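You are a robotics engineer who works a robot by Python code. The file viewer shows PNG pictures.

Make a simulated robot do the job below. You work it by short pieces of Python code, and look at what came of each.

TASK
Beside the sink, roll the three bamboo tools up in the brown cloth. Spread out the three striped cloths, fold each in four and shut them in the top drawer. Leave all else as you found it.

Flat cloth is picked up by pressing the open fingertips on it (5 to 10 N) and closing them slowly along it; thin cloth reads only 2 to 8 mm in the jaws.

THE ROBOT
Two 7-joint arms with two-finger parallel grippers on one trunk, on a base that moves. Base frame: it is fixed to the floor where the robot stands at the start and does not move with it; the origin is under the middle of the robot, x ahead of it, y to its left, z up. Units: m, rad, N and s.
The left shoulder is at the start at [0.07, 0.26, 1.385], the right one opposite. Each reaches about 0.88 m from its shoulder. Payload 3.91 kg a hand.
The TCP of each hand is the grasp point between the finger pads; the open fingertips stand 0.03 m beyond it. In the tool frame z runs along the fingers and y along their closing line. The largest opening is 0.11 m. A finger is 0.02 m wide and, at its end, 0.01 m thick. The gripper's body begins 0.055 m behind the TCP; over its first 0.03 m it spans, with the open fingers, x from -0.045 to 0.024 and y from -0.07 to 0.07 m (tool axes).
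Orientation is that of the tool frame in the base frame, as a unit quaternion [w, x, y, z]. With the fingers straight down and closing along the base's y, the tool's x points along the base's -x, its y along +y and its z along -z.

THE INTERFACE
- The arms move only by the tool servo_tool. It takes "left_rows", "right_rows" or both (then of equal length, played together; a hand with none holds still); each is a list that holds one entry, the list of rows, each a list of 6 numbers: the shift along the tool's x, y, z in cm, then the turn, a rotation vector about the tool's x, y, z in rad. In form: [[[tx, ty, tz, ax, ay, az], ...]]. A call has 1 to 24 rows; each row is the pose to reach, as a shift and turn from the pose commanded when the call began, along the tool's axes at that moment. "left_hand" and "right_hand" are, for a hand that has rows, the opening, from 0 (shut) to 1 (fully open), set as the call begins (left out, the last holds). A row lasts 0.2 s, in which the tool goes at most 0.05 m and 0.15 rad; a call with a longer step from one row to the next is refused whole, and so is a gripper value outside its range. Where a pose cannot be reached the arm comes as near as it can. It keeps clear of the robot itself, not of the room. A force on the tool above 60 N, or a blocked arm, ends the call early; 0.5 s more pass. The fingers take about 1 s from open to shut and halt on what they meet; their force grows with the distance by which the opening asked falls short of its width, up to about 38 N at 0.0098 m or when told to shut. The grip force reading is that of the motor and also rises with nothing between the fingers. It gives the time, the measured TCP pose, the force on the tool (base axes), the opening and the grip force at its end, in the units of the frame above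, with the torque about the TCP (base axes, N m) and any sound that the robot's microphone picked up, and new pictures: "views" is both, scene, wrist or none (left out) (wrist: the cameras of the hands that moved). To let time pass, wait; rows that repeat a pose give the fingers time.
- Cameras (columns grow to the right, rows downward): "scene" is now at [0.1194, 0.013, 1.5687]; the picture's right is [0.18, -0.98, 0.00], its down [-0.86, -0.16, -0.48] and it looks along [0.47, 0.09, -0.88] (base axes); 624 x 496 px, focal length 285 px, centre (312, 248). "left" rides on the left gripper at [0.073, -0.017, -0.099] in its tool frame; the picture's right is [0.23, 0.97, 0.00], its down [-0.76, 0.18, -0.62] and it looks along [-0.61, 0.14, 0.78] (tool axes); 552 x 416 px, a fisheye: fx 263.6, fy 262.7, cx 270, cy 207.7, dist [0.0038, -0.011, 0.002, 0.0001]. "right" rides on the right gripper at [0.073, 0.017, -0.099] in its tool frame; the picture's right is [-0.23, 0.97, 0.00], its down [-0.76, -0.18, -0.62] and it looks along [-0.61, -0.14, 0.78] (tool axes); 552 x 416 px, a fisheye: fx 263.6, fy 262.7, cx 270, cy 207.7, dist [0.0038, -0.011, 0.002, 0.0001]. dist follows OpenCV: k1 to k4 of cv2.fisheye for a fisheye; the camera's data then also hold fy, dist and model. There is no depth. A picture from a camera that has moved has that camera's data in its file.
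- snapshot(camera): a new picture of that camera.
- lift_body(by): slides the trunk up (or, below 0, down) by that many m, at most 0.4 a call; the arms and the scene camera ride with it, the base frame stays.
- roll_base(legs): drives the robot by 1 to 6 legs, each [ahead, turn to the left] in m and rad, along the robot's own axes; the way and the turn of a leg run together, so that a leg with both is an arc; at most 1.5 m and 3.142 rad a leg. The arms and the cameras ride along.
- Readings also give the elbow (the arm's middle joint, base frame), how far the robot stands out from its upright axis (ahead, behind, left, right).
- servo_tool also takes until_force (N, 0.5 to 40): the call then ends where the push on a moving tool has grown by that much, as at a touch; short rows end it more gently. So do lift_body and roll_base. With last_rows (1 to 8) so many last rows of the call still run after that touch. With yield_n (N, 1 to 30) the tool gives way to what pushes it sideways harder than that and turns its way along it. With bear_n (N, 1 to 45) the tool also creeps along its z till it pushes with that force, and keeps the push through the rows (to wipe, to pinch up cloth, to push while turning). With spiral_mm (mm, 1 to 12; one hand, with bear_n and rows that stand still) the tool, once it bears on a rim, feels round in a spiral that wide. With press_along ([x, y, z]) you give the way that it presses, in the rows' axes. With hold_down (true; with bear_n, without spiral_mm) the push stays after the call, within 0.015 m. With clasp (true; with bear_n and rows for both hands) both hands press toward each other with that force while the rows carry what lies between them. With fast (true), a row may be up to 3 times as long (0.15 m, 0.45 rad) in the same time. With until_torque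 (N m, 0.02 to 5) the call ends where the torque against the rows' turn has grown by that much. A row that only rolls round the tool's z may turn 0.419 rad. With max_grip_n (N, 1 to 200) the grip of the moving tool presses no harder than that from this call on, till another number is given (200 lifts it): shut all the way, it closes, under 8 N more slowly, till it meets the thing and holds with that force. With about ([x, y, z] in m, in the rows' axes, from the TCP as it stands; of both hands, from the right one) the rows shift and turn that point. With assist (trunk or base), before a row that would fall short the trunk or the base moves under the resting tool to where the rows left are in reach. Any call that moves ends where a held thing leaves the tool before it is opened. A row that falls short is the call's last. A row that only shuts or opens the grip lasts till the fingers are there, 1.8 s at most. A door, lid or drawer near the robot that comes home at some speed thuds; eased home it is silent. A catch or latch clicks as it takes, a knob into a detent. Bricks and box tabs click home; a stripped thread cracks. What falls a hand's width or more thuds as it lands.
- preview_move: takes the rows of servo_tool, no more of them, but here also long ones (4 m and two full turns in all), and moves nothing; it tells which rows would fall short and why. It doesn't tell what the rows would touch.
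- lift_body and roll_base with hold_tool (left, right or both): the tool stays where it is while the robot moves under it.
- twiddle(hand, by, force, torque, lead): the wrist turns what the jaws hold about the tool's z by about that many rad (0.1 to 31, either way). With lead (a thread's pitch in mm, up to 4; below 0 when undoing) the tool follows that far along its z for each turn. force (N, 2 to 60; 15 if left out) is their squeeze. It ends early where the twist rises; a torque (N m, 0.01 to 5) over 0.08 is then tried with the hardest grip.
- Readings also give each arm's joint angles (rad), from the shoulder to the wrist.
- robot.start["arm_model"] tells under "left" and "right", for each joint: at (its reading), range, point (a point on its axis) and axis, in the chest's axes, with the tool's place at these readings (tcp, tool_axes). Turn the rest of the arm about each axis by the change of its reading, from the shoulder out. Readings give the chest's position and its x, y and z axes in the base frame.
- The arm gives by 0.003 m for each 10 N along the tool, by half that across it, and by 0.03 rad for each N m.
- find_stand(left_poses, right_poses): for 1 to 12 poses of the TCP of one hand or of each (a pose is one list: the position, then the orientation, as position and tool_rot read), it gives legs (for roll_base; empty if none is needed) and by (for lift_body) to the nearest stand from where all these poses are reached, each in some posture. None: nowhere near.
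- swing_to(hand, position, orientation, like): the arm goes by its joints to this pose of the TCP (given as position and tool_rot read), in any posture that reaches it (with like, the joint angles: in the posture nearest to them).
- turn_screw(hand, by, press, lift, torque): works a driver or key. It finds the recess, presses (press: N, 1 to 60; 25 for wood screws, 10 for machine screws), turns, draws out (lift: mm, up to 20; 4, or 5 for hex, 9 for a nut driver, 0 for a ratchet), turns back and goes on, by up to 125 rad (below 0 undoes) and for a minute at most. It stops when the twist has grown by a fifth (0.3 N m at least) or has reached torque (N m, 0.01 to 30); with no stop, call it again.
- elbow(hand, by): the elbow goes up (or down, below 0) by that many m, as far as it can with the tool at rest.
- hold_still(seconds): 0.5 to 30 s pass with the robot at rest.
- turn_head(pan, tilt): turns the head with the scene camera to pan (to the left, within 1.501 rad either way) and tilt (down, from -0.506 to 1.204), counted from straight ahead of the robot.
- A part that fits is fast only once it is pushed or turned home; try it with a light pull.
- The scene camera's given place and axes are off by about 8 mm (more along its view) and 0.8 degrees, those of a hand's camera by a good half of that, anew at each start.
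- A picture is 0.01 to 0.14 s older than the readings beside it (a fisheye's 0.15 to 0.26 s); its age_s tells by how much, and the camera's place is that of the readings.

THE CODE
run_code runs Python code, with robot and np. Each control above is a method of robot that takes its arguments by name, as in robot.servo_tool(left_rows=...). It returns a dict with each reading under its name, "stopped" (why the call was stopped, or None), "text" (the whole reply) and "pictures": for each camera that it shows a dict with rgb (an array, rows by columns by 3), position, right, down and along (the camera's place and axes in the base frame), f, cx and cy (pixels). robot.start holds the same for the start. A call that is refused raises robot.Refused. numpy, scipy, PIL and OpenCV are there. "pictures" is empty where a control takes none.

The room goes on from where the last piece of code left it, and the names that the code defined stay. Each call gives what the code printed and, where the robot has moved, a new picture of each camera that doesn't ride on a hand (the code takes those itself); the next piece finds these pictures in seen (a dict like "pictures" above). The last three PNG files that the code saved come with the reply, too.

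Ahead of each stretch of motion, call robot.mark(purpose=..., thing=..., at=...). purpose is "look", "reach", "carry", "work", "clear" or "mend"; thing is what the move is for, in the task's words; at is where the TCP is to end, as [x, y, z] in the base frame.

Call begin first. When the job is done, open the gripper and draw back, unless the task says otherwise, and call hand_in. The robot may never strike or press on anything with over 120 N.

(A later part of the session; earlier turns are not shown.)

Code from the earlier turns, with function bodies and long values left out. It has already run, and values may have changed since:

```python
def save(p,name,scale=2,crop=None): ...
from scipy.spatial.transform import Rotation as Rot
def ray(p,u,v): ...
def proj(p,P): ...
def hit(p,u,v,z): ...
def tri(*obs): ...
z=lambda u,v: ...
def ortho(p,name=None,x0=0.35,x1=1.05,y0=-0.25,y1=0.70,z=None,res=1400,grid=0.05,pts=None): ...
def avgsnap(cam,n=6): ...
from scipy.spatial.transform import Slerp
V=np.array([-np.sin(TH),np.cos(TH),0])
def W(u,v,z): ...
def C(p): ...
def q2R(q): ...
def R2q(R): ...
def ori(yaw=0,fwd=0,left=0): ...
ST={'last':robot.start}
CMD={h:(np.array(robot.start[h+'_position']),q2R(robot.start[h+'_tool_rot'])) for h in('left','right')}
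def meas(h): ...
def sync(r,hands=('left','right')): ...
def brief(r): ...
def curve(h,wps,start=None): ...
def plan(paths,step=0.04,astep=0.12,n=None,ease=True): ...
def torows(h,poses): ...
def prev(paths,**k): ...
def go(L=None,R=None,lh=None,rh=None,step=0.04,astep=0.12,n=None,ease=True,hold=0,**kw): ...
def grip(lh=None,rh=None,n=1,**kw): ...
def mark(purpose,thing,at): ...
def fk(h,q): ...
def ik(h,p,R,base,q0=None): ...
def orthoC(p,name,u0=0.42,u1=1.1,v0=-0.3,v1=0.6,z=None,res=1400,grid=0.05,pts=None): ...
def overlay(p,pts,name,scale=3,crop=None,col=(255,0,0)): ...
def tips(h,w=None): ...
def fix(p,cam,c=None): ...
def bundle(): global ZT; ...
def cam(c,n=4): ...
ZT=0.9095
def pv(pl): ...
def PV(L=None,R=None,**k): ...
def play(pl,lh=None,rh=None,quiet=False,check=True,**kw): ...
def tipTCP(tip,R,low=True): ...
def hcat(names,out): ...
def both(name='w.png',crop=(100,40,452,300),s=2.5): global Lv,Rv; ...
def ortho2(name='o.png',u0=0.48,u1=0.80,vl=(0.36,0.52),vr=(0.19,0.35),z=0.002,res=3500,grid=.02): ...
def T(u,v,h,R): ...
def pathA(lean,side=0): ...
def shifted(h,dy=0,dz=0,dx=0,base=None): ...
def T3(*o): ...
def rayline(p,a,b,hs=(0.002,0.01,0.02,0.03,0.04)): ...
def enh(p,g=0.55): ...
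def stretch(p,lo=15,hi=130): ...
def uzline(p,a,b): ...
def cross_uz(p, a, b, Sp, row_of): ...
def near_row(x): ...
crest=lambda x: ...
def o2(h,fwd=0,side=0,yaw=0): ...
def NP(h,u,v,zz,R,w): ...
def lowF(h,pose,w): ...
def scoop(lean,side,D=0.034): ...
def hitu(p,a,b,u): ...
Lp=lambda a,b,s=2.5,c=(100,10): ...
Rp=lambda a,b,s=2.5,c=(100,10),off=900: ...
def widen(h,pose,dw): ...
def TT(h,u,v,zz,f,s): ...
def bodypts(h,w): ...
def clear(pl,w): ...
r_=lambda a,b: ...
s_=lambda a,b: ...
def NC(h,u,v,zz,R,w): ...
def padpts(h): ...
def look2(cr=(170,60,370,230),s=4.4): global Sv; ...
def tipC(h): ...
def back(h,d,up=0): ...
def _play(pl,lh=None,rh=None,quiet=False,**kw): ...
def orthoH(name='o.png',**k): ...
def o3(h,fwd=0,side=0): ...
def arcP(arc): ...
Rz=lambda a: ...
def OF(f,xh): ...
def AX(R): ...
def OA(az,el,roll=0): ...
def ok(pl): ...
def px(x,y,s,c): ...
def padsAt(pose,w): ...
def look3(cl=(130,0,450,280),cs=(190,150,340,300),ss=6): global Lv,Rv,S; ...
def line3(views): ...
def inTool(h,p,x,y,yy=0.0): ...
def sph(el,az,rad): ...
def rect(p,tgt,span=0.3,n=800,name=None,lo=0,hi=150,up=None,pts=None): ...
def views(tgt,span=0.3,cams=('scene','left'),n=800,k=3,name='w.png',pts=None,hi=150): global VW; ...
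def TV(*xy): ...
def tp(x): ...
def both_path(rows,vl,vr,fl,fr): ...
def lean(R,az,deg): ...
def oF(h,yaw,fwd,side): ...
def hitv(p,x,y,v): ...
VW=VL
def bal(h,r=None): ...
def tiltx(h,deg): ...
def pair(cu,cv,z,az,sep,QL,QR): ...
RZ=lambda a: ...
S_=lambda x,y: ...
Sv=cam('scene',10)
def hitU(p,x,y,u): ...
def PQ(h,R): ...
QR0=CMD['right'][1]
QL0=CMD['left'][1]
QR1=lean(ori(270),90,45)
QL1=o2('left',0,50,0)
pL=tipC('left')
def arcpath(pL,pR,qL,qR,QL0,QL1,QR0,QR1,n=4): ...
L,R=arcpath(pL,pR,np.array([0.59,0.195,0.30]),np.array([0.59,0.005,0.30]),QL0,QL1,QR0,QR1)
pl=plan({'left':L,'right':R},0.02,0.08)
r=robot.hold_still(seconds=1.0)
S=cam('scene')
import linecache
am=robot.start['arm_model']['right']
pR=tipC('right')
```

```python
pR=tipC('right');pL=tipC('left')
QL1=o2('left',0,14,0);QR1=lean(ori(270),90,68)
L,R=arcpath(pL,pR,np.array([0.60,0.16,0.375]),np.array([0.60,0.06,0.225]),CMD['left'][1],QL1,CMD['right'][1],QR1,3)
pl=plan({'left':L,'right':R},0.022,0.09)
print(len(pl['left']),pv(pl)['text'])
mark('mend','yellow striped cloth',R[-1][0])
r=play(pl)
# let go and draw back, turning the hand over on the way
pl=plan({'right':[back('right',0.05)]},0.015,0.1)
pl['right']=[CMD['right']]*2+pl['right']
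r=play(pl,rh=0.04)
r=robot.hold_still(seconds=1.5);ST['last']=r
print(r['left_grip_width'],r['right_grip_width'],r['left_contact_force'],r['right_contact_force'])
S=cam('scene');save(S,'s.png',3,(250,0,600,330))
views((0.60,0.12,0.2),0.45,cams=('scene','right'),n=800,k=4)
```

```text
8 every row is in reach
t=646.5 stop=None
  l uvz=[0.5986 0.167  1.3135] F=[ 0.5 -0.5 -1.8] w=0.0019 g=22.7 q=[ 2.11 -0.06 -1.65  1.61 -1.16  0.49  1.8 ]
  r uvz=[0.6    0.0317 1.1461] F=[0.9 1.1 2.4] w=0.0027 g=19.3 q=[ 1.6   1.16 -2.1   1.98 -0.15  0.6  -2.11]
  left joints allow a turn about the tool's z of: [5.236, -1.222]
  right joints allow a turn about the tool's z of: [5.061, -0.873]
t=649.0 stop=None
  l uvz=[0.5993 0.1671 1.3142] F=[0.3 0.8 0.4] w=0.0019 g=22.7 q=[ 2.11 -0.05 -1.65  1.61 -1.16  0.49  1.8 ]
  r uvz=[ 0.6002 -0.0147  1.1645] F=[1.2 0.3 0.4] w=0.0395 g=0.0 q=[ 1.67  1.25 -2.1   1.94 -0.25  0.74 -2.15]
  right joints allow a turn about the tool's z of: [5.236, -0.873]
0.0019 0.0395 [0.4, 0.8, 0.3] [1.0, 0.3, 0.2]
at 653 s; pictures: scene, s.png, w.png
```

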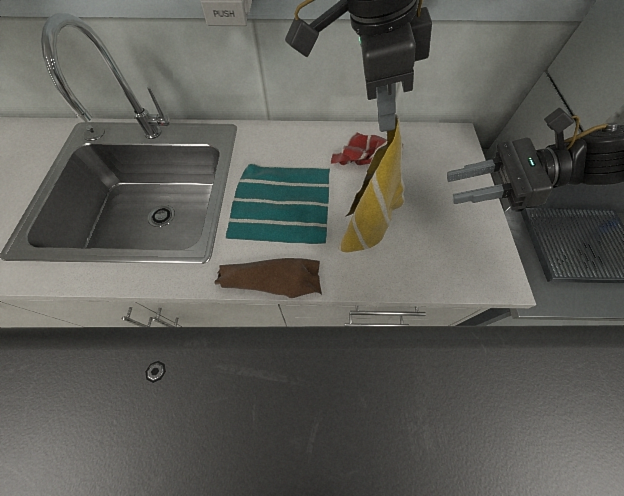

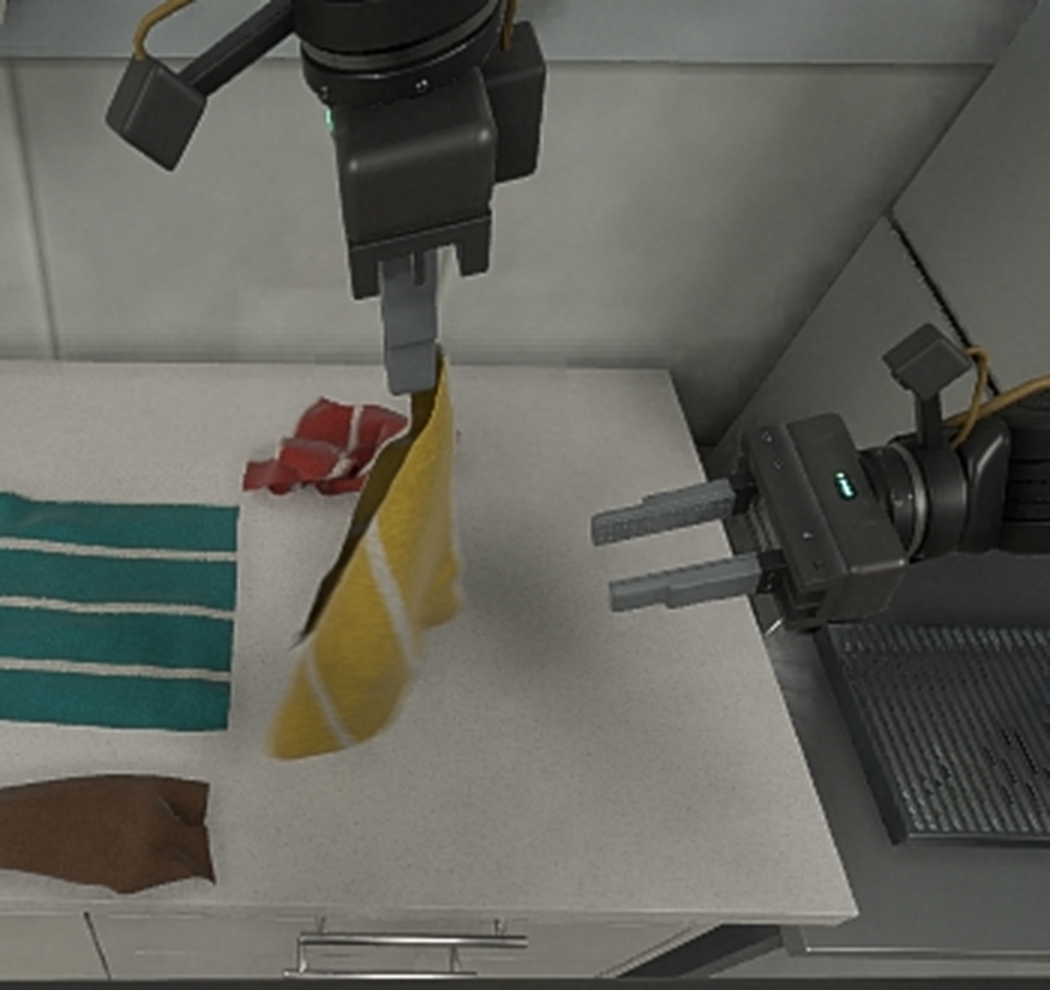

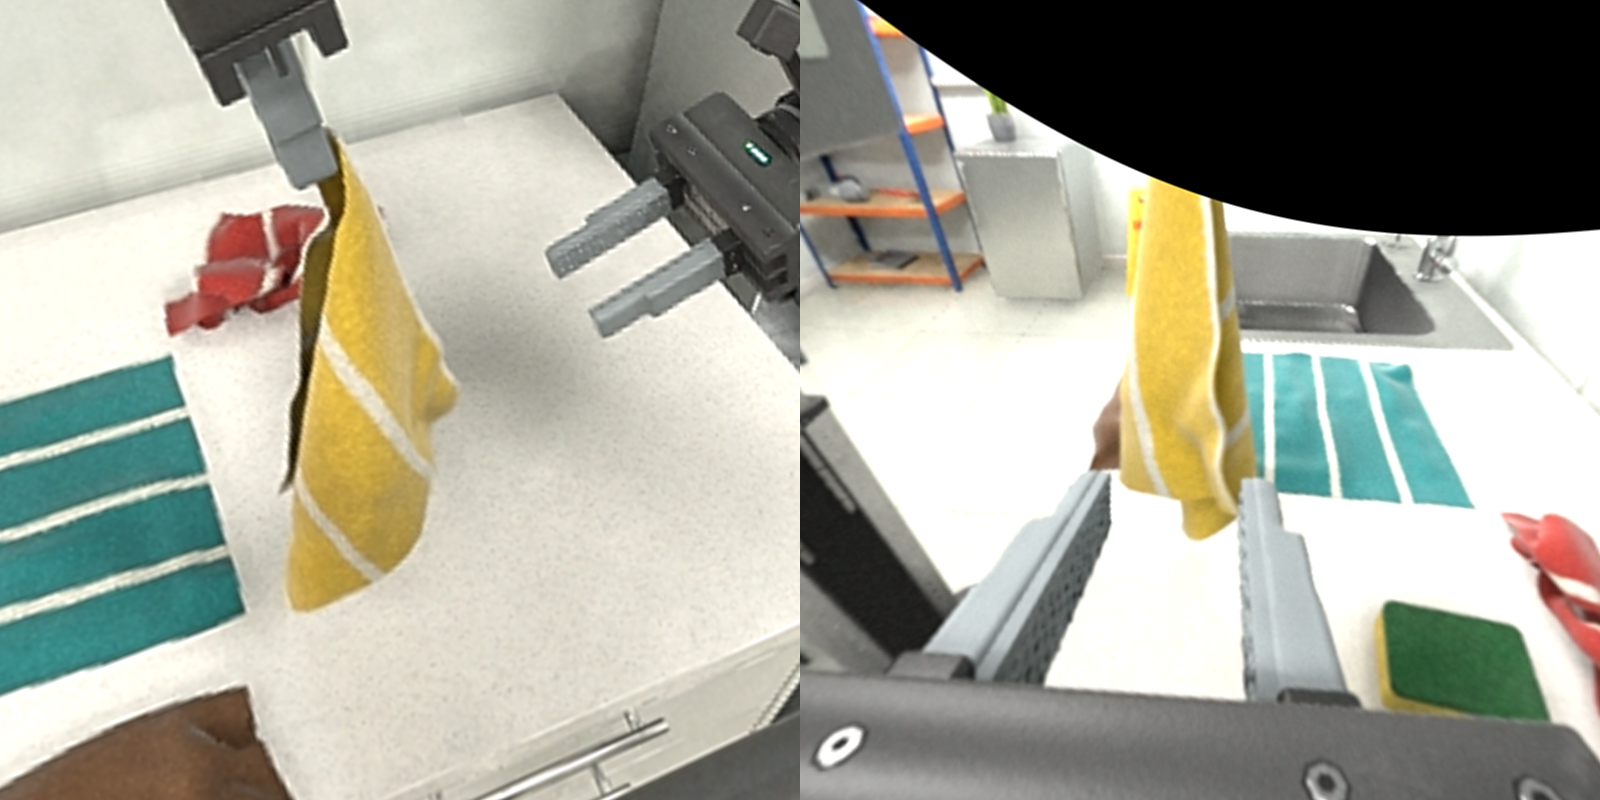

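```python
views((0.61,0.11,0.15),0.2,cams=('scene','right'),n=800,k=4)
Lv=cam('left');save(Lv,'l.png',2)
```

```text
at 654 s; pictures: w.png, l.png
```

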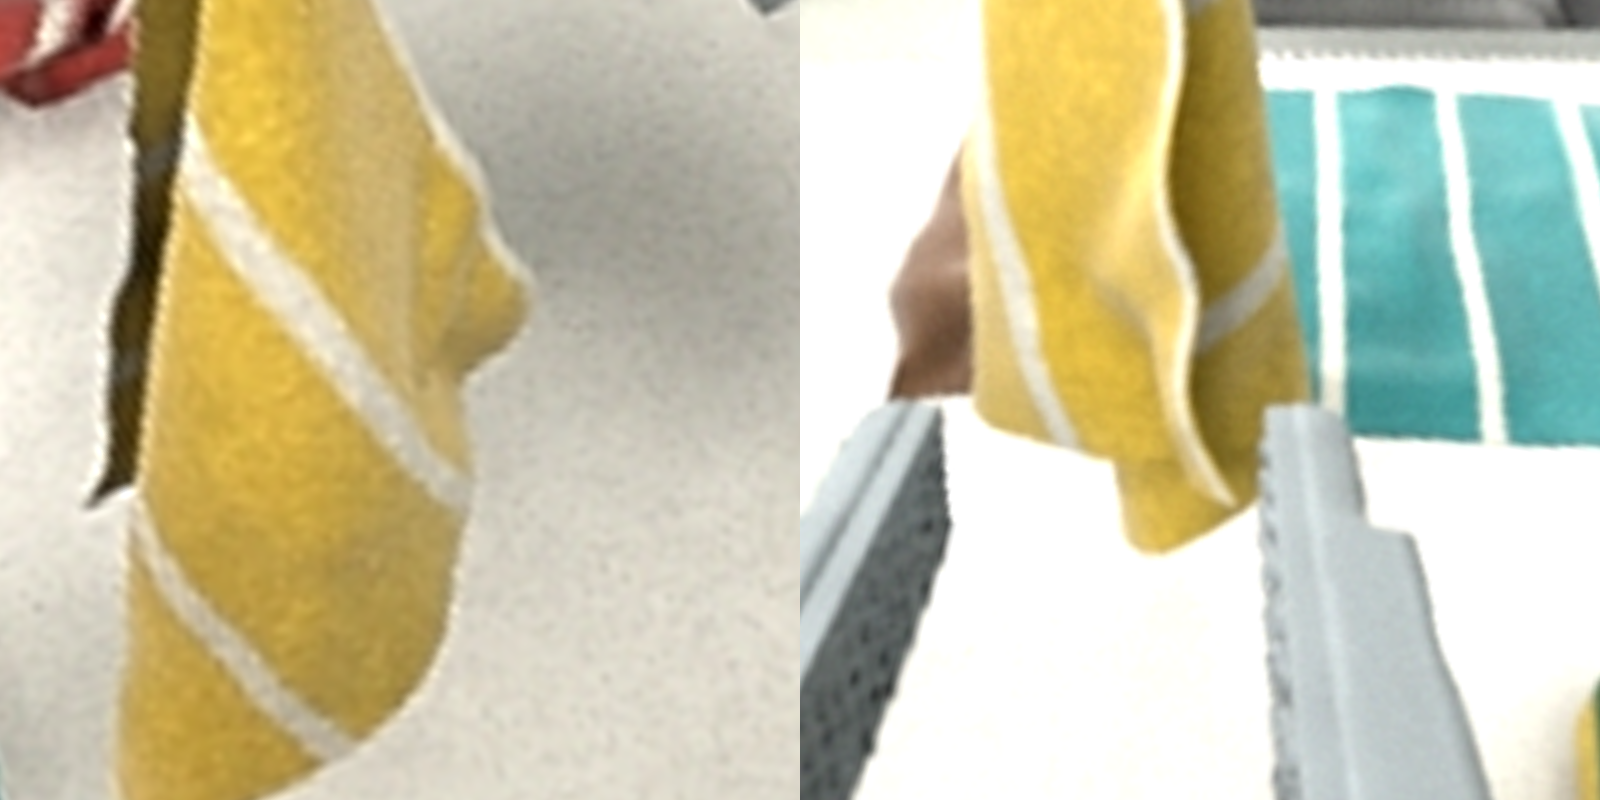

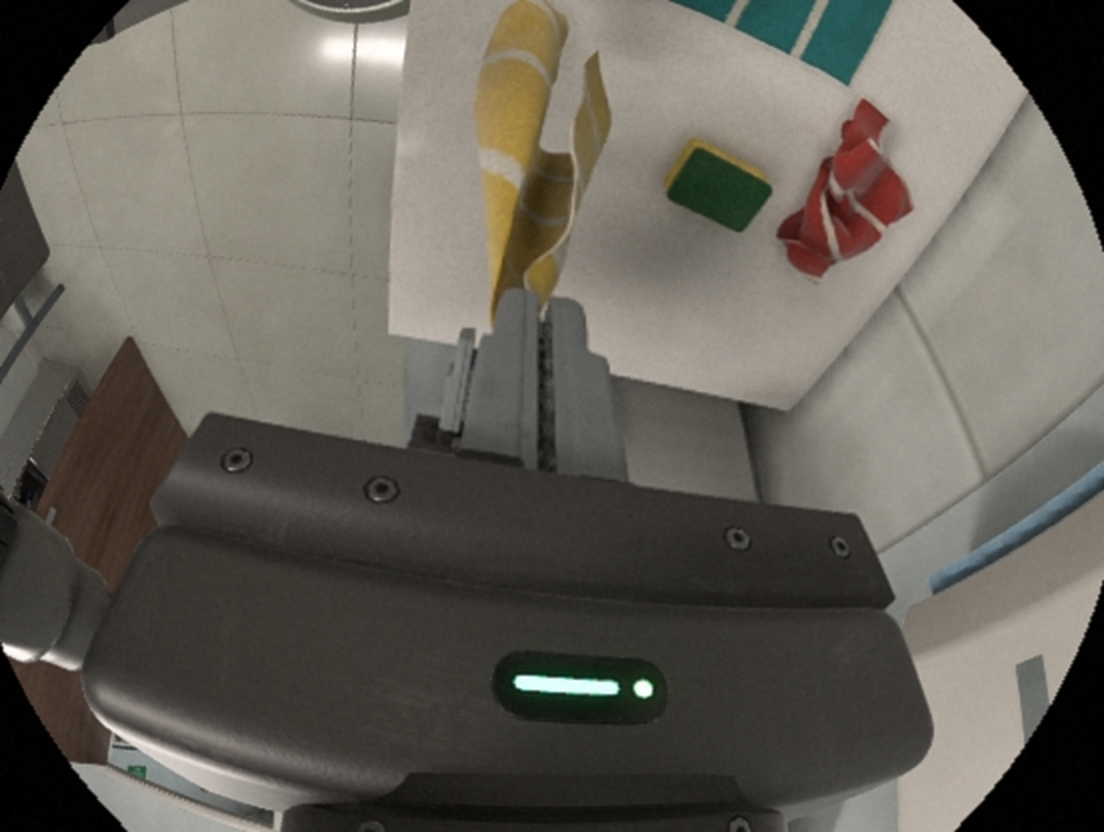

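```python
for s in [(530,298),(520,325),(525,275),(490,355)]:
    print(s,TV(s,(1235,505)))
print('hem')
for s in [(527,280),(485,225),(478,185),(440,140),(380,10)]:
    best=[]
    for q in [(1180,20),(1172,100),(1168,160),(1172,230),(1190,280),(1192,330),(1183,390),(1195,450),(1215,482),(1235,505)]:
        best.append((q,TV(s,q)))
    print(s,[b for b in best][:0])
    for b in best: print('   ',b)
```

```text
(530, 298) (array([0.6188, 0.0701, 0.1605]), [0.0006, 0.0006])
(520, 325) (array([0.618 , 0.074 , 0.1539]), [0.0007, 0.0007])
(525, 275) (array([0.6206, 0.0688, 0.1646]), [0.003, 0.003])
(490, 355) (array([0.6185, 0.0815, 0.1442]), [0.0003, 0.0003])
hem
(527, 280) []
    ((1180, 20), (array([0.5892, 0.1026, 0.2429]), [0.021, 0.021]))
    ((1172, 100), (array([0.5915, 0.0986, 0.2319]), [0.0163, 0.0163]))
    ((1168, 160), (array([0.5937, 0.0952, 0.2233]), [0.0129, 0.0129]))
    ((1172, 230), (array([0.5973, 0.0907, 0.2126]), [0.0093, 0.0093]))
    ((1190, 280), (array([0.6021, 0.0871, 0.2039]), [0.0079, 0.0079]))
    ((1192, 330), (array([0.6047, 0.0834, 0.1958]), [0.0051, 0.0051]))
    ((1183, 390), (array([0.6065, 0.0788, 0.1867]), [0.0007, 0.0007]))
    ((1195, 450), (array([0.6113, 0.0738, 0.1762]), [0.0021, 0.0021]))
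    ((1215, 482), (array([0.6159, 0.0711, 0.1693]), [0.0025, 0.0025]))
    ((1235, 505), (array([0.6201, 0.069 , 0.1638]), [0.0024, 0.0024]))
(485, 225) []
    ((1180, 20), (array([0.5956, 0.1049, 0.2462]), [0.0135, 0.0135]))
    ((1172, 100), (array([0.5979, 0.1008, 0.2356]), [0.0087, 0.0087]))
    ((1168, 160), (array([0.6   , 0.0972, 0.2273]), [0.0051, 0.0051]))
    ((1172, 230), (array([0.6037, 0.0926, 0.217 ]), [0.0014, 0.0014]))
    ((1190, 280), (array([0.6085, 0.089 , 0.2086]), [0.0001, 0.0001]))
    ((1192, 330), (array([0.6112, 0.0853, 0.2009]), [0.003, 0.003]))
    ((1183, 390), (array([0.6129, 0.0805, 0.1925]), [0.0075, 0.0075]))
    ((1195, 450), (array([0.6177, 0.0755, 0.1826]), [0.0104, 0.0104]))
    ((1215, 482), (array([0.6222, 0.0727, 0.176 ]), [0.0109, 0.0109]))
    ((1235, 505), (array([0.6265, 0.0707, 0.1707]), [0.0108, 0.0108]))
(478, 185) []
    ((1180, 20), (array([0.5989, 0.1026, 0.25  ]), [0.0096, 0.0096]))
    ((1172, 100), (array([0.6013, 0.0983, 0.2398]), [0.0048, 0.0048]))
    ((1168, 160), (array([0.6033, 0.0947, 0.2319]), [0.0012, 0.0012]))
    ((1172, 230), (array([0.6069, 0.0901, 0.2221]), [0.0025, 0.0025]))
    ((1190, 280), (array([0.6117, 0.0866, 0.214 ]), [0.004, 0.004]))
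    ((1192, 330), (array([0.6143, 0.0828, 0.2068]), [0.0069, 0.0069]))
    ((1183, 390), (array([0.6159, 0.078 , 0.199 ]), [0.0113, 0.0113]))
    ((1195, 450), (array([0.6205, 0.073 , 0.1896]), [0.0142, 0.0142]))
    ((1215, 482), (array([0.6249, 0.0703, 0.1834]), [0.0148, 0.0148]))
    ((1235, 505), (array([0.6291, 0.0684, 0.1783]), [0.0147, 0.0147]))
(440, 140) []
    ((1180, 20), (array([0.604 , 0.1052, 0.2529]), [0.0032, 0.0032]))
    ((1172, 100), (array([0.6063, 0.1008, 0.243 ]), [0.0017, 0.0017]))
    ((1168, 160), (array([0.6084, 0.0971, 0.2354]), [0.0053, 0.0053]))
    ((1172, 230), (array([0.6121, 0.0924, 0.2259]), [0.0091, 0.0091]))
    ((1190, 280), (array([0.6168, 0.0887, 0.2181]), [0.0108, 0.0108]))
    ((1192, 330), (array([0.6194, 0.0849, 0.2112]), [0.0138, 0.0138]))
    ((1183, 390), (array([0.621 , 0.08  , 0.2039]), [0.0182, 0.0182]))
    ((1195, 450), (array([0.6255, 0.0749, 0.1951]), [0.0212, 0.0212]))
    ((1215, 482), (array([0.63  , 0.0723, 0.1891]), [0.0219, 0.0219]))
    ((1235, 505), (array([0.6341, 0.0703, 0.1841]), [0.0219, 0.0219]))
(380, 10) []
    ((1180, 20), (array([0.6155, 0.1045, 0.2645]), [0.0118, 0.0118]))
    ((1172, 100), (array([0.6178, 0.0997, 0.2558]), [0.0167, 0.0167]))
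    ((1168, 160), (array([0.6198, 0.0957, 0.2492]), [0.0204, 0.0204]))
    ((1172, 230), (array([0.6232, 0.0907, 0.2411]), [0.0243, 0.0243]))
    ((1190, 280), (array([0.6278, 0.087 , 0.2343]), [0.0262, 0.0262]))
    ((1192, 330), (array([0.6302, 0.0831, 0.2286]), [0.0291, 0.0291]))
    ((1183, 390), (array([0.6315, 0.0779, 0.223 ]), [0.0335, 0.0335]))
    ((1195, 450), (array([0.6357, 0.0729, 0.2158]), [0.0365, 0.0365]))
    ((1215, 482), (array([0.6399, 0.0704, 0.2108]), [0.0372, 0.0372]))
    ((1235, 505), (array([0.6438, 0.0685, 0.2065]), [0.0374, 0.0374]))
at 654 s; pictures: none, as the robot has not moved
```

```python
QG=RZ(10)*lean(ori(270),90,80)
ws=[T(0.618,0.045,0.172,QG),T(0.613,0.092,0.163,QG)]
pl=plan({'right':ws},0.018,0.1);print(len(pl['right']),clear(pl,0.032),pv(pl)['text'][:200])
mark('reach','yellow striped cloth',ws[-1][0])
r=play(pl,rh=0.032)
views((0.613,0.085,0.163),0.12,cams=('scene','right'),n=800,k=4)
```

```text
9 {'right': (0.1532, 0.1334)} every row is in reach
t=656.2 stop=None
  l uvz=[0.5992 0.1671 1.3142] F=[0.4 0.4 0.5] w=0.0019 g=22.7 q=[ 2.11 -0.05 -1.65  1.61 -1.16  0.49  1.8 ]
  r uvz=[0.6184 0.0627 1.0777] F=[1.1 0.3 0.3] w=0.0315 g=0.1 q=[ 1.31  0.93 -2.05  1.64  0.08  0.92 -2.18]
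  right joints allow a turn about the tool's z of: [5.76, -1.047]
at 656 s; pictures: scene, w.png
```

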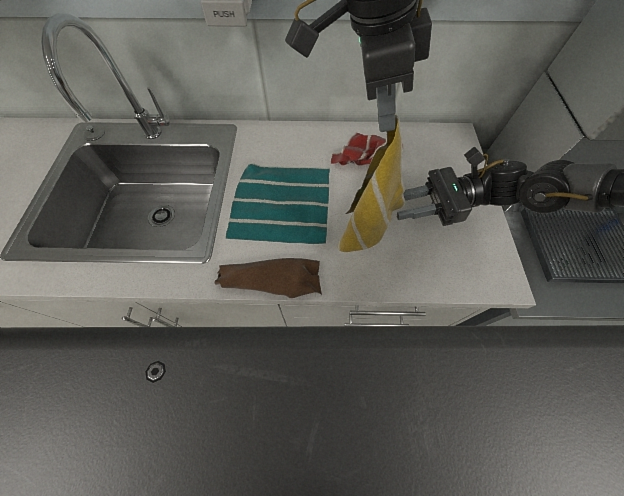

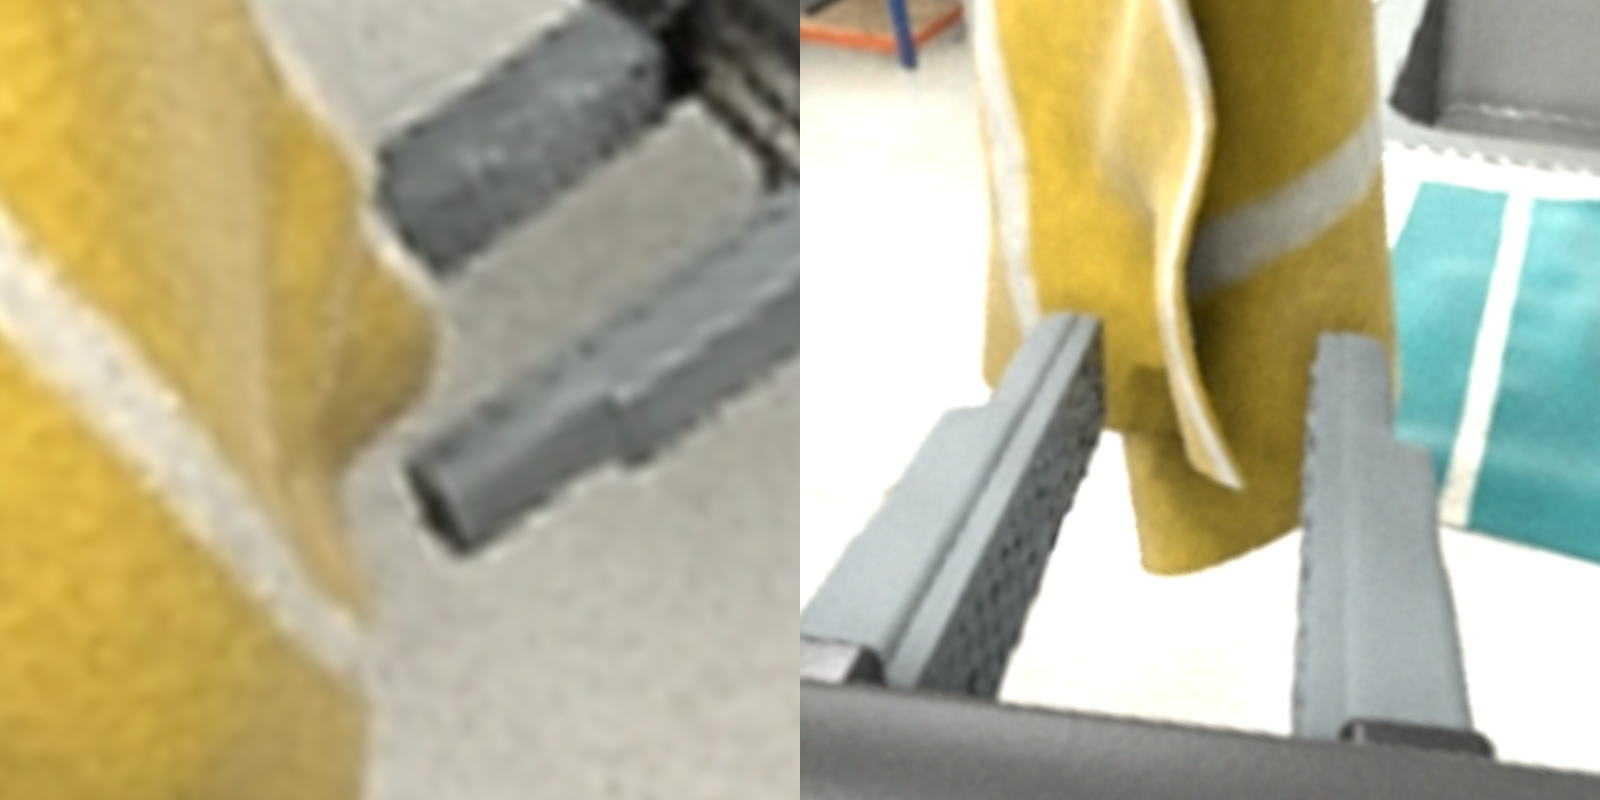

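```python
o,d=np.array(VW['right']['position']),None
q=VW['right'];d=q['along']+q['right']*(440-400)/q['f']+q['down']*(488-400)/q['f'];d/=np.linalg.norm(d)
a=W(0.6188,0.0701,ZT+0.1605);b=W(0.6185,0.0815,ZT+0.1442);e=(b-a)/np.linalg.norm(b-a)
s=np.linalg.lstsq(np.c_[d,-e],a-o,rcond=None)[0];X=o+d*s[0]
print(C(X)-[0,0,ZT],C(a+e*s[1])-[0,0,ZT],np.degrees(np.arccos(d@e)))
p,R=CMD['right'];print('tool',R.inv().apply(X-p))
print(TV((420,390),(1240,488)),TV((440,310),(1170,280)))
```

```text
[0.6212 0.0791 0.1524] [0.6186 0.0768 0.1509] 11.86463795253785
tool [-0.01287343  0.00580324  0.01794878]
(array([0.6209, 0.078 , 0.1531]), [0.0005, 0.0005]) (array([0.6096, 0.0808, 0.186 ]), [0.0006, 0.0006])
at 656 s; pictures: none, as the robot has not moved
```

```python
p,R=CMD['right'];tg=(p+R.apply([-0.005,0.0,0.005]),R)
r=play({'right':[tg]},quiet=True)
r=grip(rh=0,n=4,max_grip_n=25,check=False)
r=robot.hold_still(seconds=0.5);ST['last']=r
print(r['left_grip_width'],r['right_grip_width'],r['left_contact_force'],r['right_contact_force'])
pR=tipC('right');pL=tipC('left');print(pL,pR,np.linalg.norm(pL-pR))
views((0.613,0.085,0.163),0.12,cams=('scene','right'),n=800,k=3)
QR1=lean(ori(270),90,22); QL1=o2('left',0,30,0)
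L,R=arcpath(pL,pR,np.array([0.56,-0.008,0.285]),np.array([0.56,-0.232,0.285]),CMD['left'][1],QL1,CMD['right'][1],QR1)
for a,b in zip(L,R):print(tp(a).round(3),tp(b).round(3))
pl=plan({'left':L,'right':R},0.025,0.09)
print(len(pl['left']),pv(pl)['text'])
```

```text
t=659.0 stop=None
  l uvz=[0.5993 0.1671 1.3141] F=[0.4 0.8 0.3] w=0.0019 g=23.4 q=[ 2.11 -0.05 -1.65  1.61 -1.16  0.49  1.8 ]
  r uvz=[0.6174 0.0661 1.072 ] F=[1.1 0.4 0.1] w=0.0019 g=22.9 q=[ 1.29  0.92 -2.05  1.64  0.09  0.91 -2.19]
  right joints allow a turn about the tool's z of: [5.76, -1.047]
0.0019 0.0019 [0.3, 0.6, 0.4] [1.1, 0.4, 0.2]
[0.6   0.16  0.375] [0.6123 0.096  0.1572] 0.227341439249425
[0.589 0.131 0.364] [0.6   0.001 0.178]
[0.579 0.094 0.343] [ 0.587 -0.086  0.208]
[0.57  0.049 0.316] [ 0.574 -0.165  0.245]
[ 0.56  -0.008  0.285] [ 0.56  -0.232  0.285]
16 every row is in reach
at 660 s; pictures: scene, w.png
```

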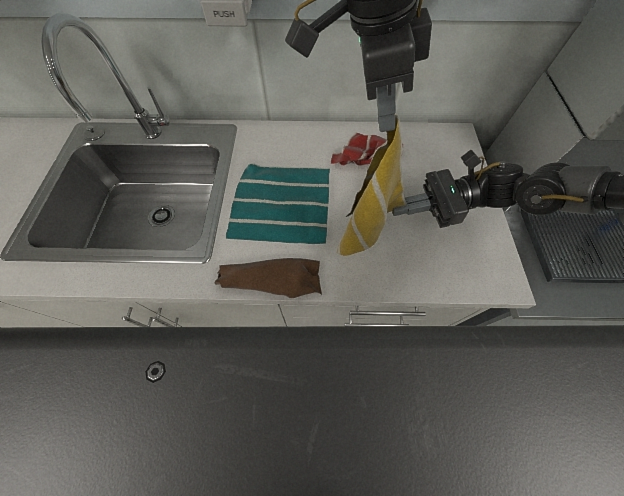

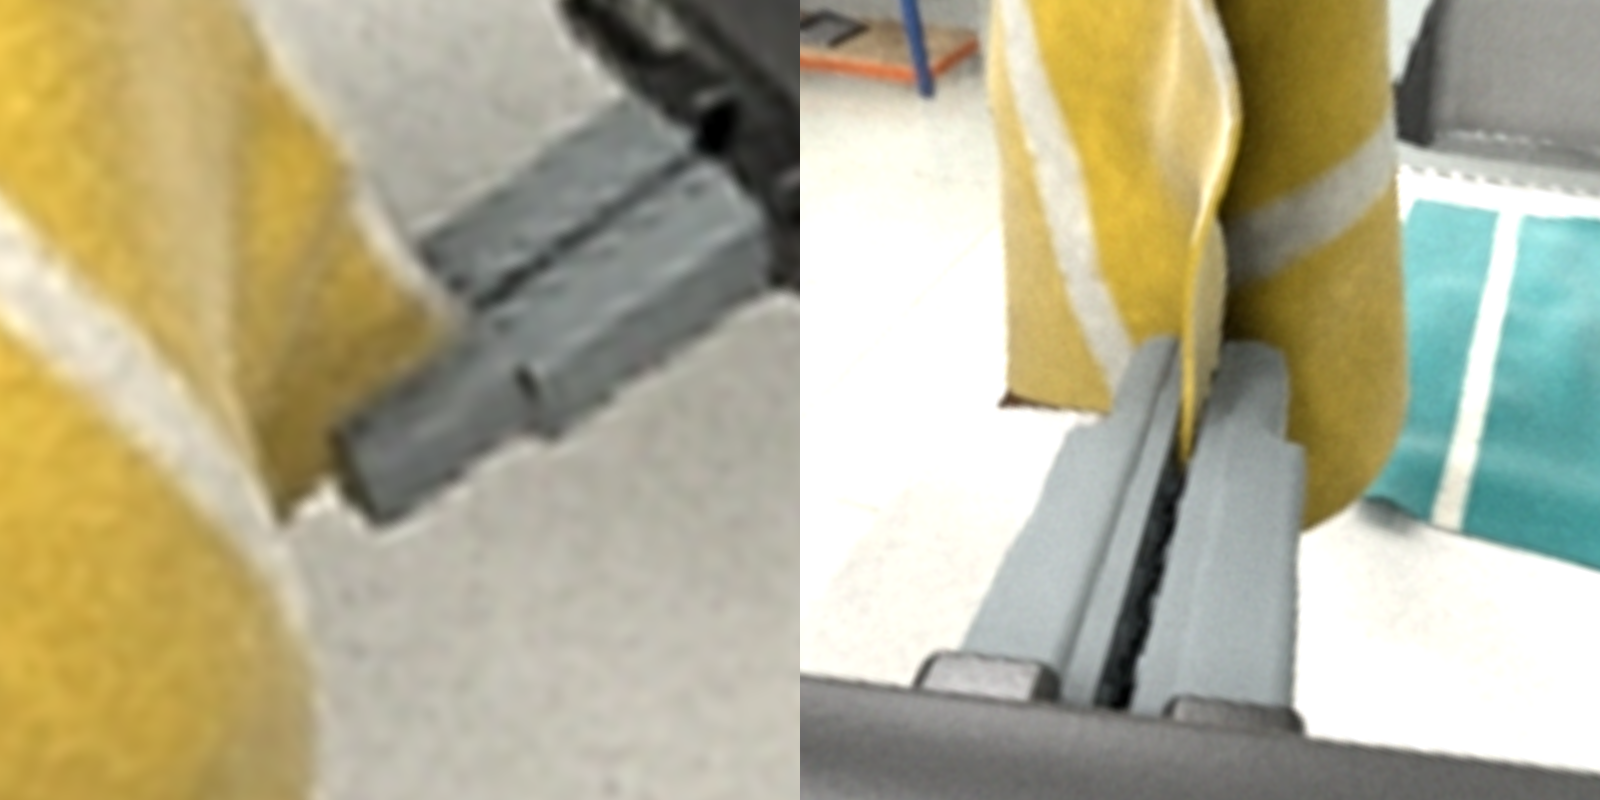

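```python
S=cam('scene',4)
print(hit(S,535,305) if True else 0, hit(S,472,123))
QR1=lean(ori(270),90,20); QL1=o2('left',0,34,0)
L,R=arcpath(pL,pR,np.array([0.56,-0.033,0.285]),np.array([0.56,-0.258,0.285]),CMD['left'][1],QL1,CMD['right'][1],QR1)
pl=plan({'left':L,'right':R},0.025,0.09)
print(len(pl['left']),pv(pl)['text'])
mark('carry','yellow striped cloth',R[-1][0])
r=play(pl)
r=robot.hold_still(seconds=0.6);ST['last']=r
print(r['left_grip_width'],r['right_grip_width'],r['left_contact_force'],r['right_contact_force'],C(np.array(r['right_elbow'])))
S=cam('scene');save(S,'s.png',3,(300,0,624,330))
both(crop=(0,0,552,416),s=1.6)
```

```text
Traceback (most recent call last):
  File "code272", line 2, in <module>
    print(hit(S,535,305) if True else 0, hit(S,472,123))
          ~~~^^^^^^^^^^^
TypeError: hit() missing 1 required positional argument: 'z'
at 660 s; pictures: none, as the robot has not moved
```

```python
print(C(hit(S,535,305,ZT)), C(hit(S,472,123,ZT)))
QR1=lean(ori(270),90,20); QL1=o2('left',0,34,0)
L,R=arcpath(pL,pR,np.array([0.56,-0.033,0.285]),np.array([0.56,-0.258,0.285]),CMD['left'][1],QL1,CMD['right'][1],QR1)
pl=plan({'left':L,'right':R},0.025,0.09)
print(len(pl['left']),pv(pl)['text'])
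mark('carry','yellow striped cloth',R[-1][0])
r=play(pl)
r=robot.hold_still(seconds=0.6);ST['last']=r
print(r['left_grip_width'],r['right_grip_width'],r['left_contact_force'],r['right_contact_force'],C(np.array(r['right_elbow'])))
S=cam('scene');save(S,'s.png',3,(300,0,624,330))
both(crop=(0,0,552,416),s=1.6)
```

```text
[ 0.4604 -0.2563  0.9095] [ 1.0758 -0.2547  0.9095]
16 every row is in reach
t=663.9 stop=None
  l uvz=[ 0.56   -0.0168  1.2197] F=[0.3 0.9 0.3] w=0.0019 g=22.9 q=[ 1.83 -0.34 -1.68  1.43 -0.83  0.12  1.87]
  r uvz=[ 0.5604 -0.2691  1.223 ] F=[1.5 0.4 0. ] w=0.0019 g=22.8 q=[ 2.61  1.31 -2.54  1.73 -1.46  0.56 -2.78]
  left joints allow a turn about the tool's z of: [1.571, -1.396]
  right joints allow a turn about the tool's z of: [5.76, -0.175]
0.0019 0.0019 [0.1, 0.6, 0.0] [1.1, 0.3, 0.0] [ 0.3144 -0.3649  1.466 ]
at 665 s; pictures: scene, s.png, w.png
```

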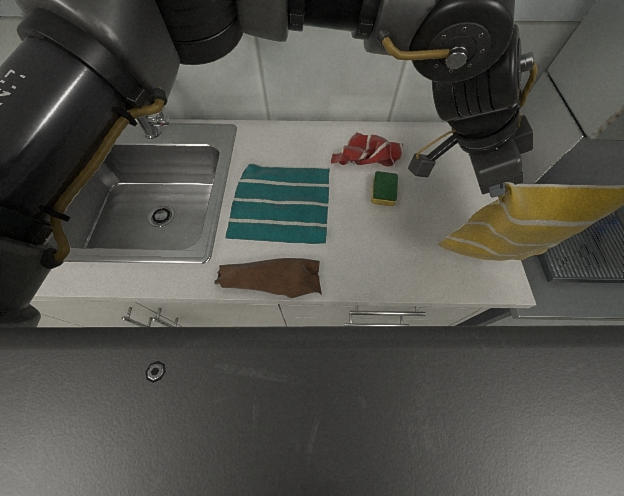

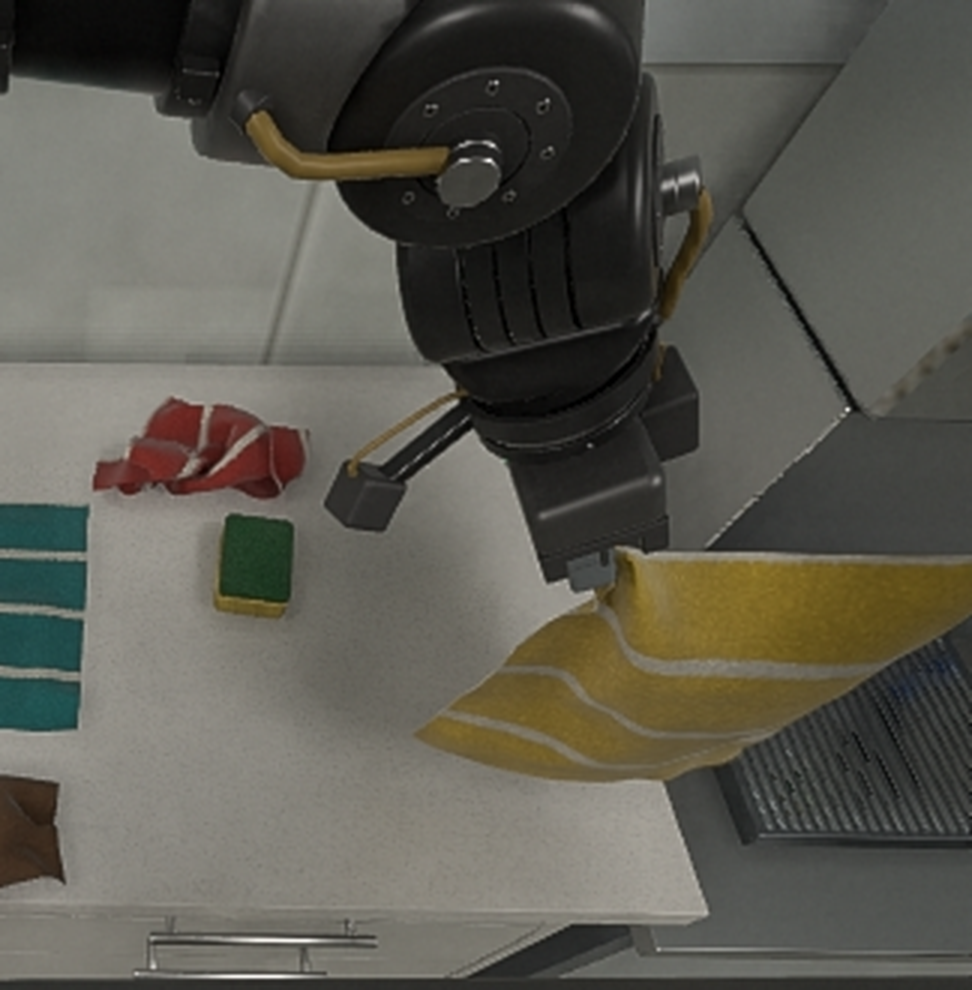

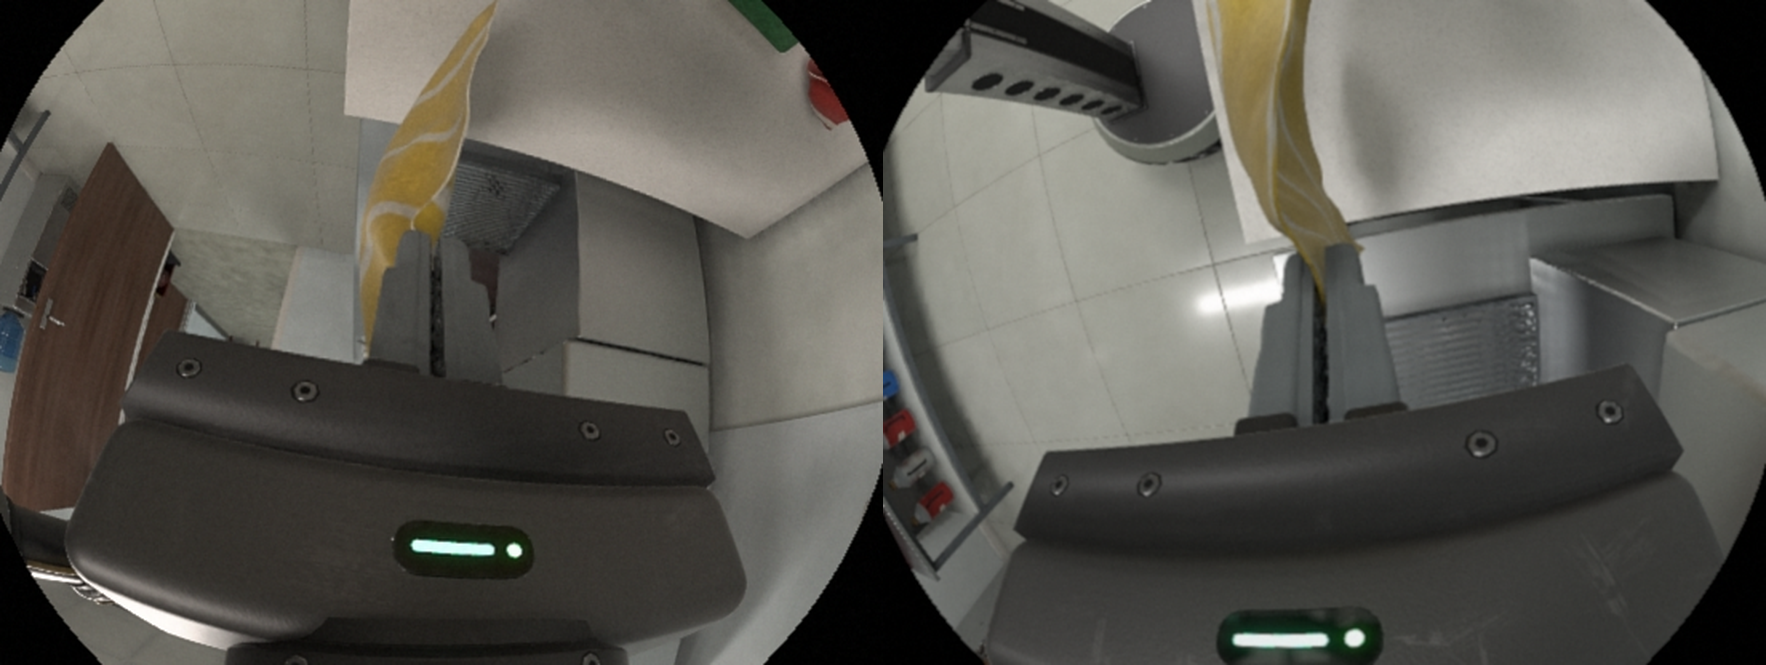

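```python
path=[(.65,.285),(.715,.268),(.70,.228),(.64,.185),(.57,.118),(.515,.055),(.49,.012)]
def layY(fr,sr,fl,sl_):
    Lw=[T(u,-0.031,z,o2('left',f,s)) for (u,z),f,s in zip(path,fl,sl_)]
    Rw=[T(u,-0.259,z,Rot.from_rotvec(-np.radians(f)*V)*lean(ori(270),90,s)) for (u,z),f,s in zip(path,fr,sr)]
    return Lw,Rw
for fr,sr in [([8,16,18,20,22,24,25],[16,12,12,12,12,12,12]),([8,16,18,20,20,20,20],[18,16,16,18,20,22,22]),([6,12,12,12,12,12,12],[18,14,14,14,14,14,14])]:
    Lw,Rw=layY(fr,sr,[8,16,18,20,22,25,28],[34]*7)
    pl=plan({'left':Lw,'right':Rw},.022,.11);print(len(pl['left']),clear(pl,.003),pv(pl)['text'][:300])
S=cam('scene');save(S,'s.png',3,(300,0,624,330))
```

```text
24 {'left': (0.0029, 0.0357), 'right': (0.0066, 0.0711)} every row is in reach
24 {'left': (0.0029, 0.0357), 'right': (0.0058, 0.0623)} every row is in reach
24 {'left': (0.0029, 0.0357), 'right': (0.0084, 0.0767)} every row is in reach
at 665 s; pictures: scene, s.png
```

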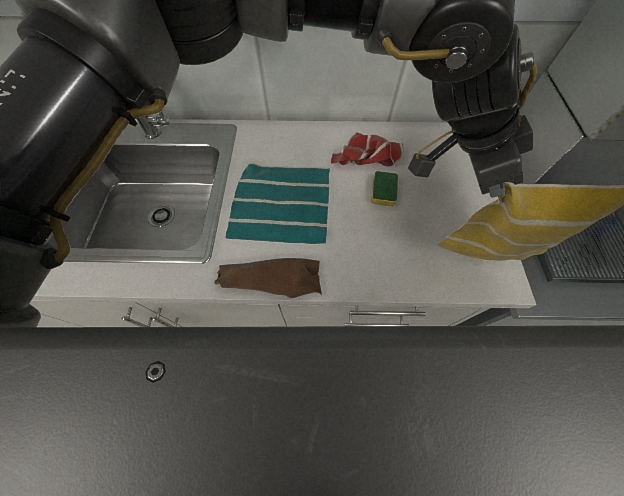

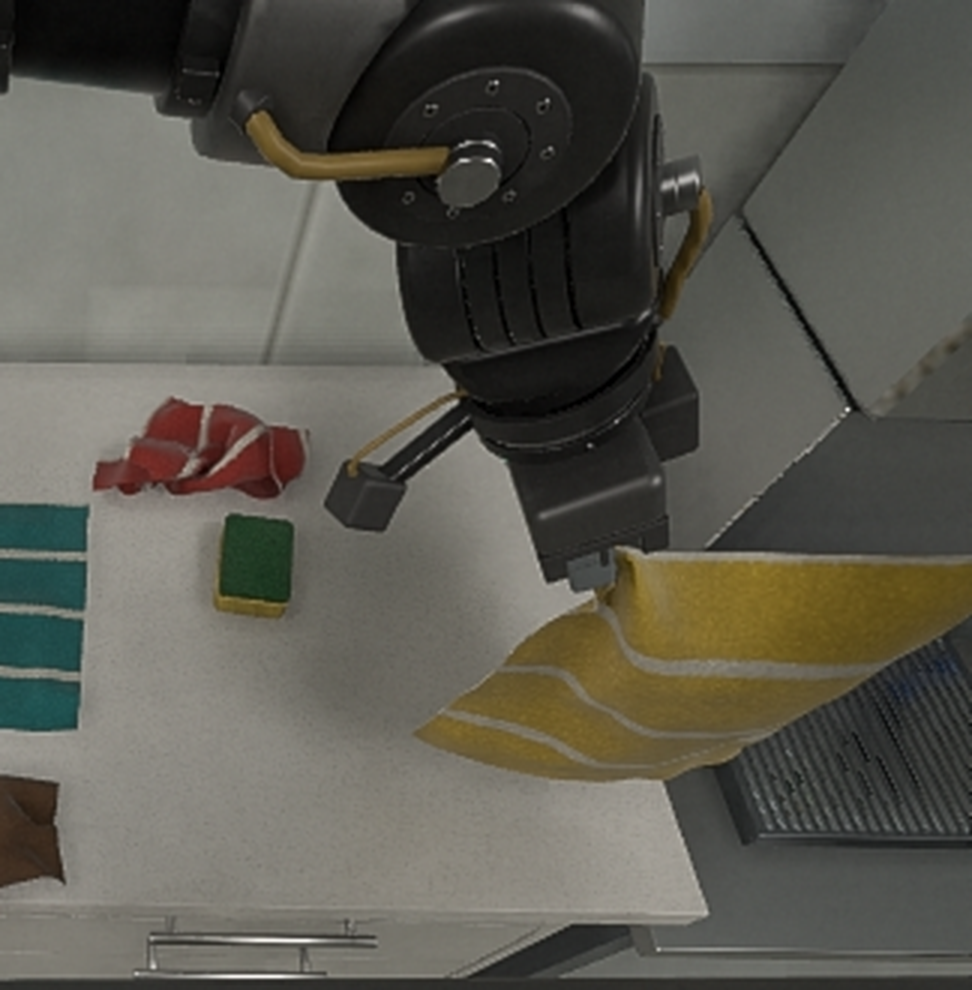

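```python
def layY(fr,sr,fl,sl_):
    Lw=[T(u,-0.021,z,o2('left',f,s)) for (u,z),f,s in zip(path,fl,sl_)]
    Rw=[T(u,-0.249,z,Rot.from_rotvec(-np.radians(f)*V)*lean(ori(270),90,s)) for (u,z),f,s in zip(path,fr,sr)]
    return Lw,Rw
path=[(.65,.285),(.715,.268),(.702,.228),(.645,.185),(.575,.118),(.52,.055),(.495,.013)]
Lw,Rw=layY([8,16,18,20,22,24,25],[16,12,12,12,12,12,12],[8,16,18,20,22,25,28],[34]*7)
pl=plan({'left':Lw,'right':Rw},.02,.11);print(len(pl['left']),clear(pl,.003))
mark('work','spread out the yellow striped cloth',Rw[-1][0])
r=play(pl)
Sv=cam('scene',8);orthoC(stretch(Sv,10,170),'o.png',0.42,0.80,-0.32,0.12,z=ZT+.002,res=2400,grid=.02)
both(crop=(60,0,500,330),s=2)
```

```text
26 {'left': (0.0039, 0.0338), 'right': (0.0076, 0.07)}
Traceback (most recent call last):
  File "code275", line 9, in <module>
    r=play(pl)
  File "code19", line 6, in play
    if 'every row is in reach' not in t: raise RuntimeError(t)
                                         ^^^^^^^^^^^^^^^^^^^^^
RuntimeError: right hand would fall short: row 23 (row 23: joint 7 at its end (1 is at the shoulder); short by 0.016 m and 0.0 rad; another posture of the arm reaches the last pose; with assist the robot looks for a place from which the rows are in reach)
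at 665 s; pictures: scene
```

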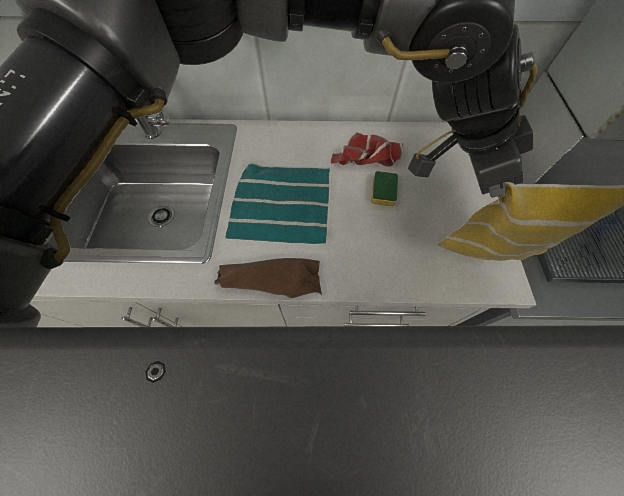

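```python
Rw=[T(u,-0.249,z,Rot.from_rotvec(-np.radians(f)*V)*lean(ori(y),90,s)) for (u,z),f,s,y in zip(path,[8,16,18,20,22,24,25],[16,12,12,12,12,12,12],[266,264,262,260,257,254,252])]
pl=plan({'left':Lw,'right':Rw},.022,.11);print(len(pl['left']),clear(pl,.003))
r=play(pl)
Sv=cam('scene',8);orthoC(stretch(Sv,10,170),'o.png',0.42,0.80,-0.32,0.12,z=ZT+.002,res=2400,grid=.02)
both(crop=(60,0,500,330),s=2)
```

```text
24 {'left': (0.0039, 0.0338), 'right': (0.0072, 0.0731)}
t=670.2 stop=None
  l uvz=[ 0.483  -0.0036  0.9452] F=[0.  0.8 0.3] w=0.0019 g=22.6 q=[ 0.99 -0.32 -1.91  1.49 -0.51 -0.96  1.05]
  r uvz=[ 0.4822 -0.2557  0.9496] F=[1.3 0.3 1.2] w=0.0019 g=22.4 q=[ 1.24  1.62 -2.17  1.99 -0.21 -0.18 -2.76]
  left joints allow a turn about the tool's z of: [0.349, -1.222]
  right joints allow a turn about the tool's z of: [5.76, -0.175]
at 670 s; pictures: scene, o.png, w.png
```

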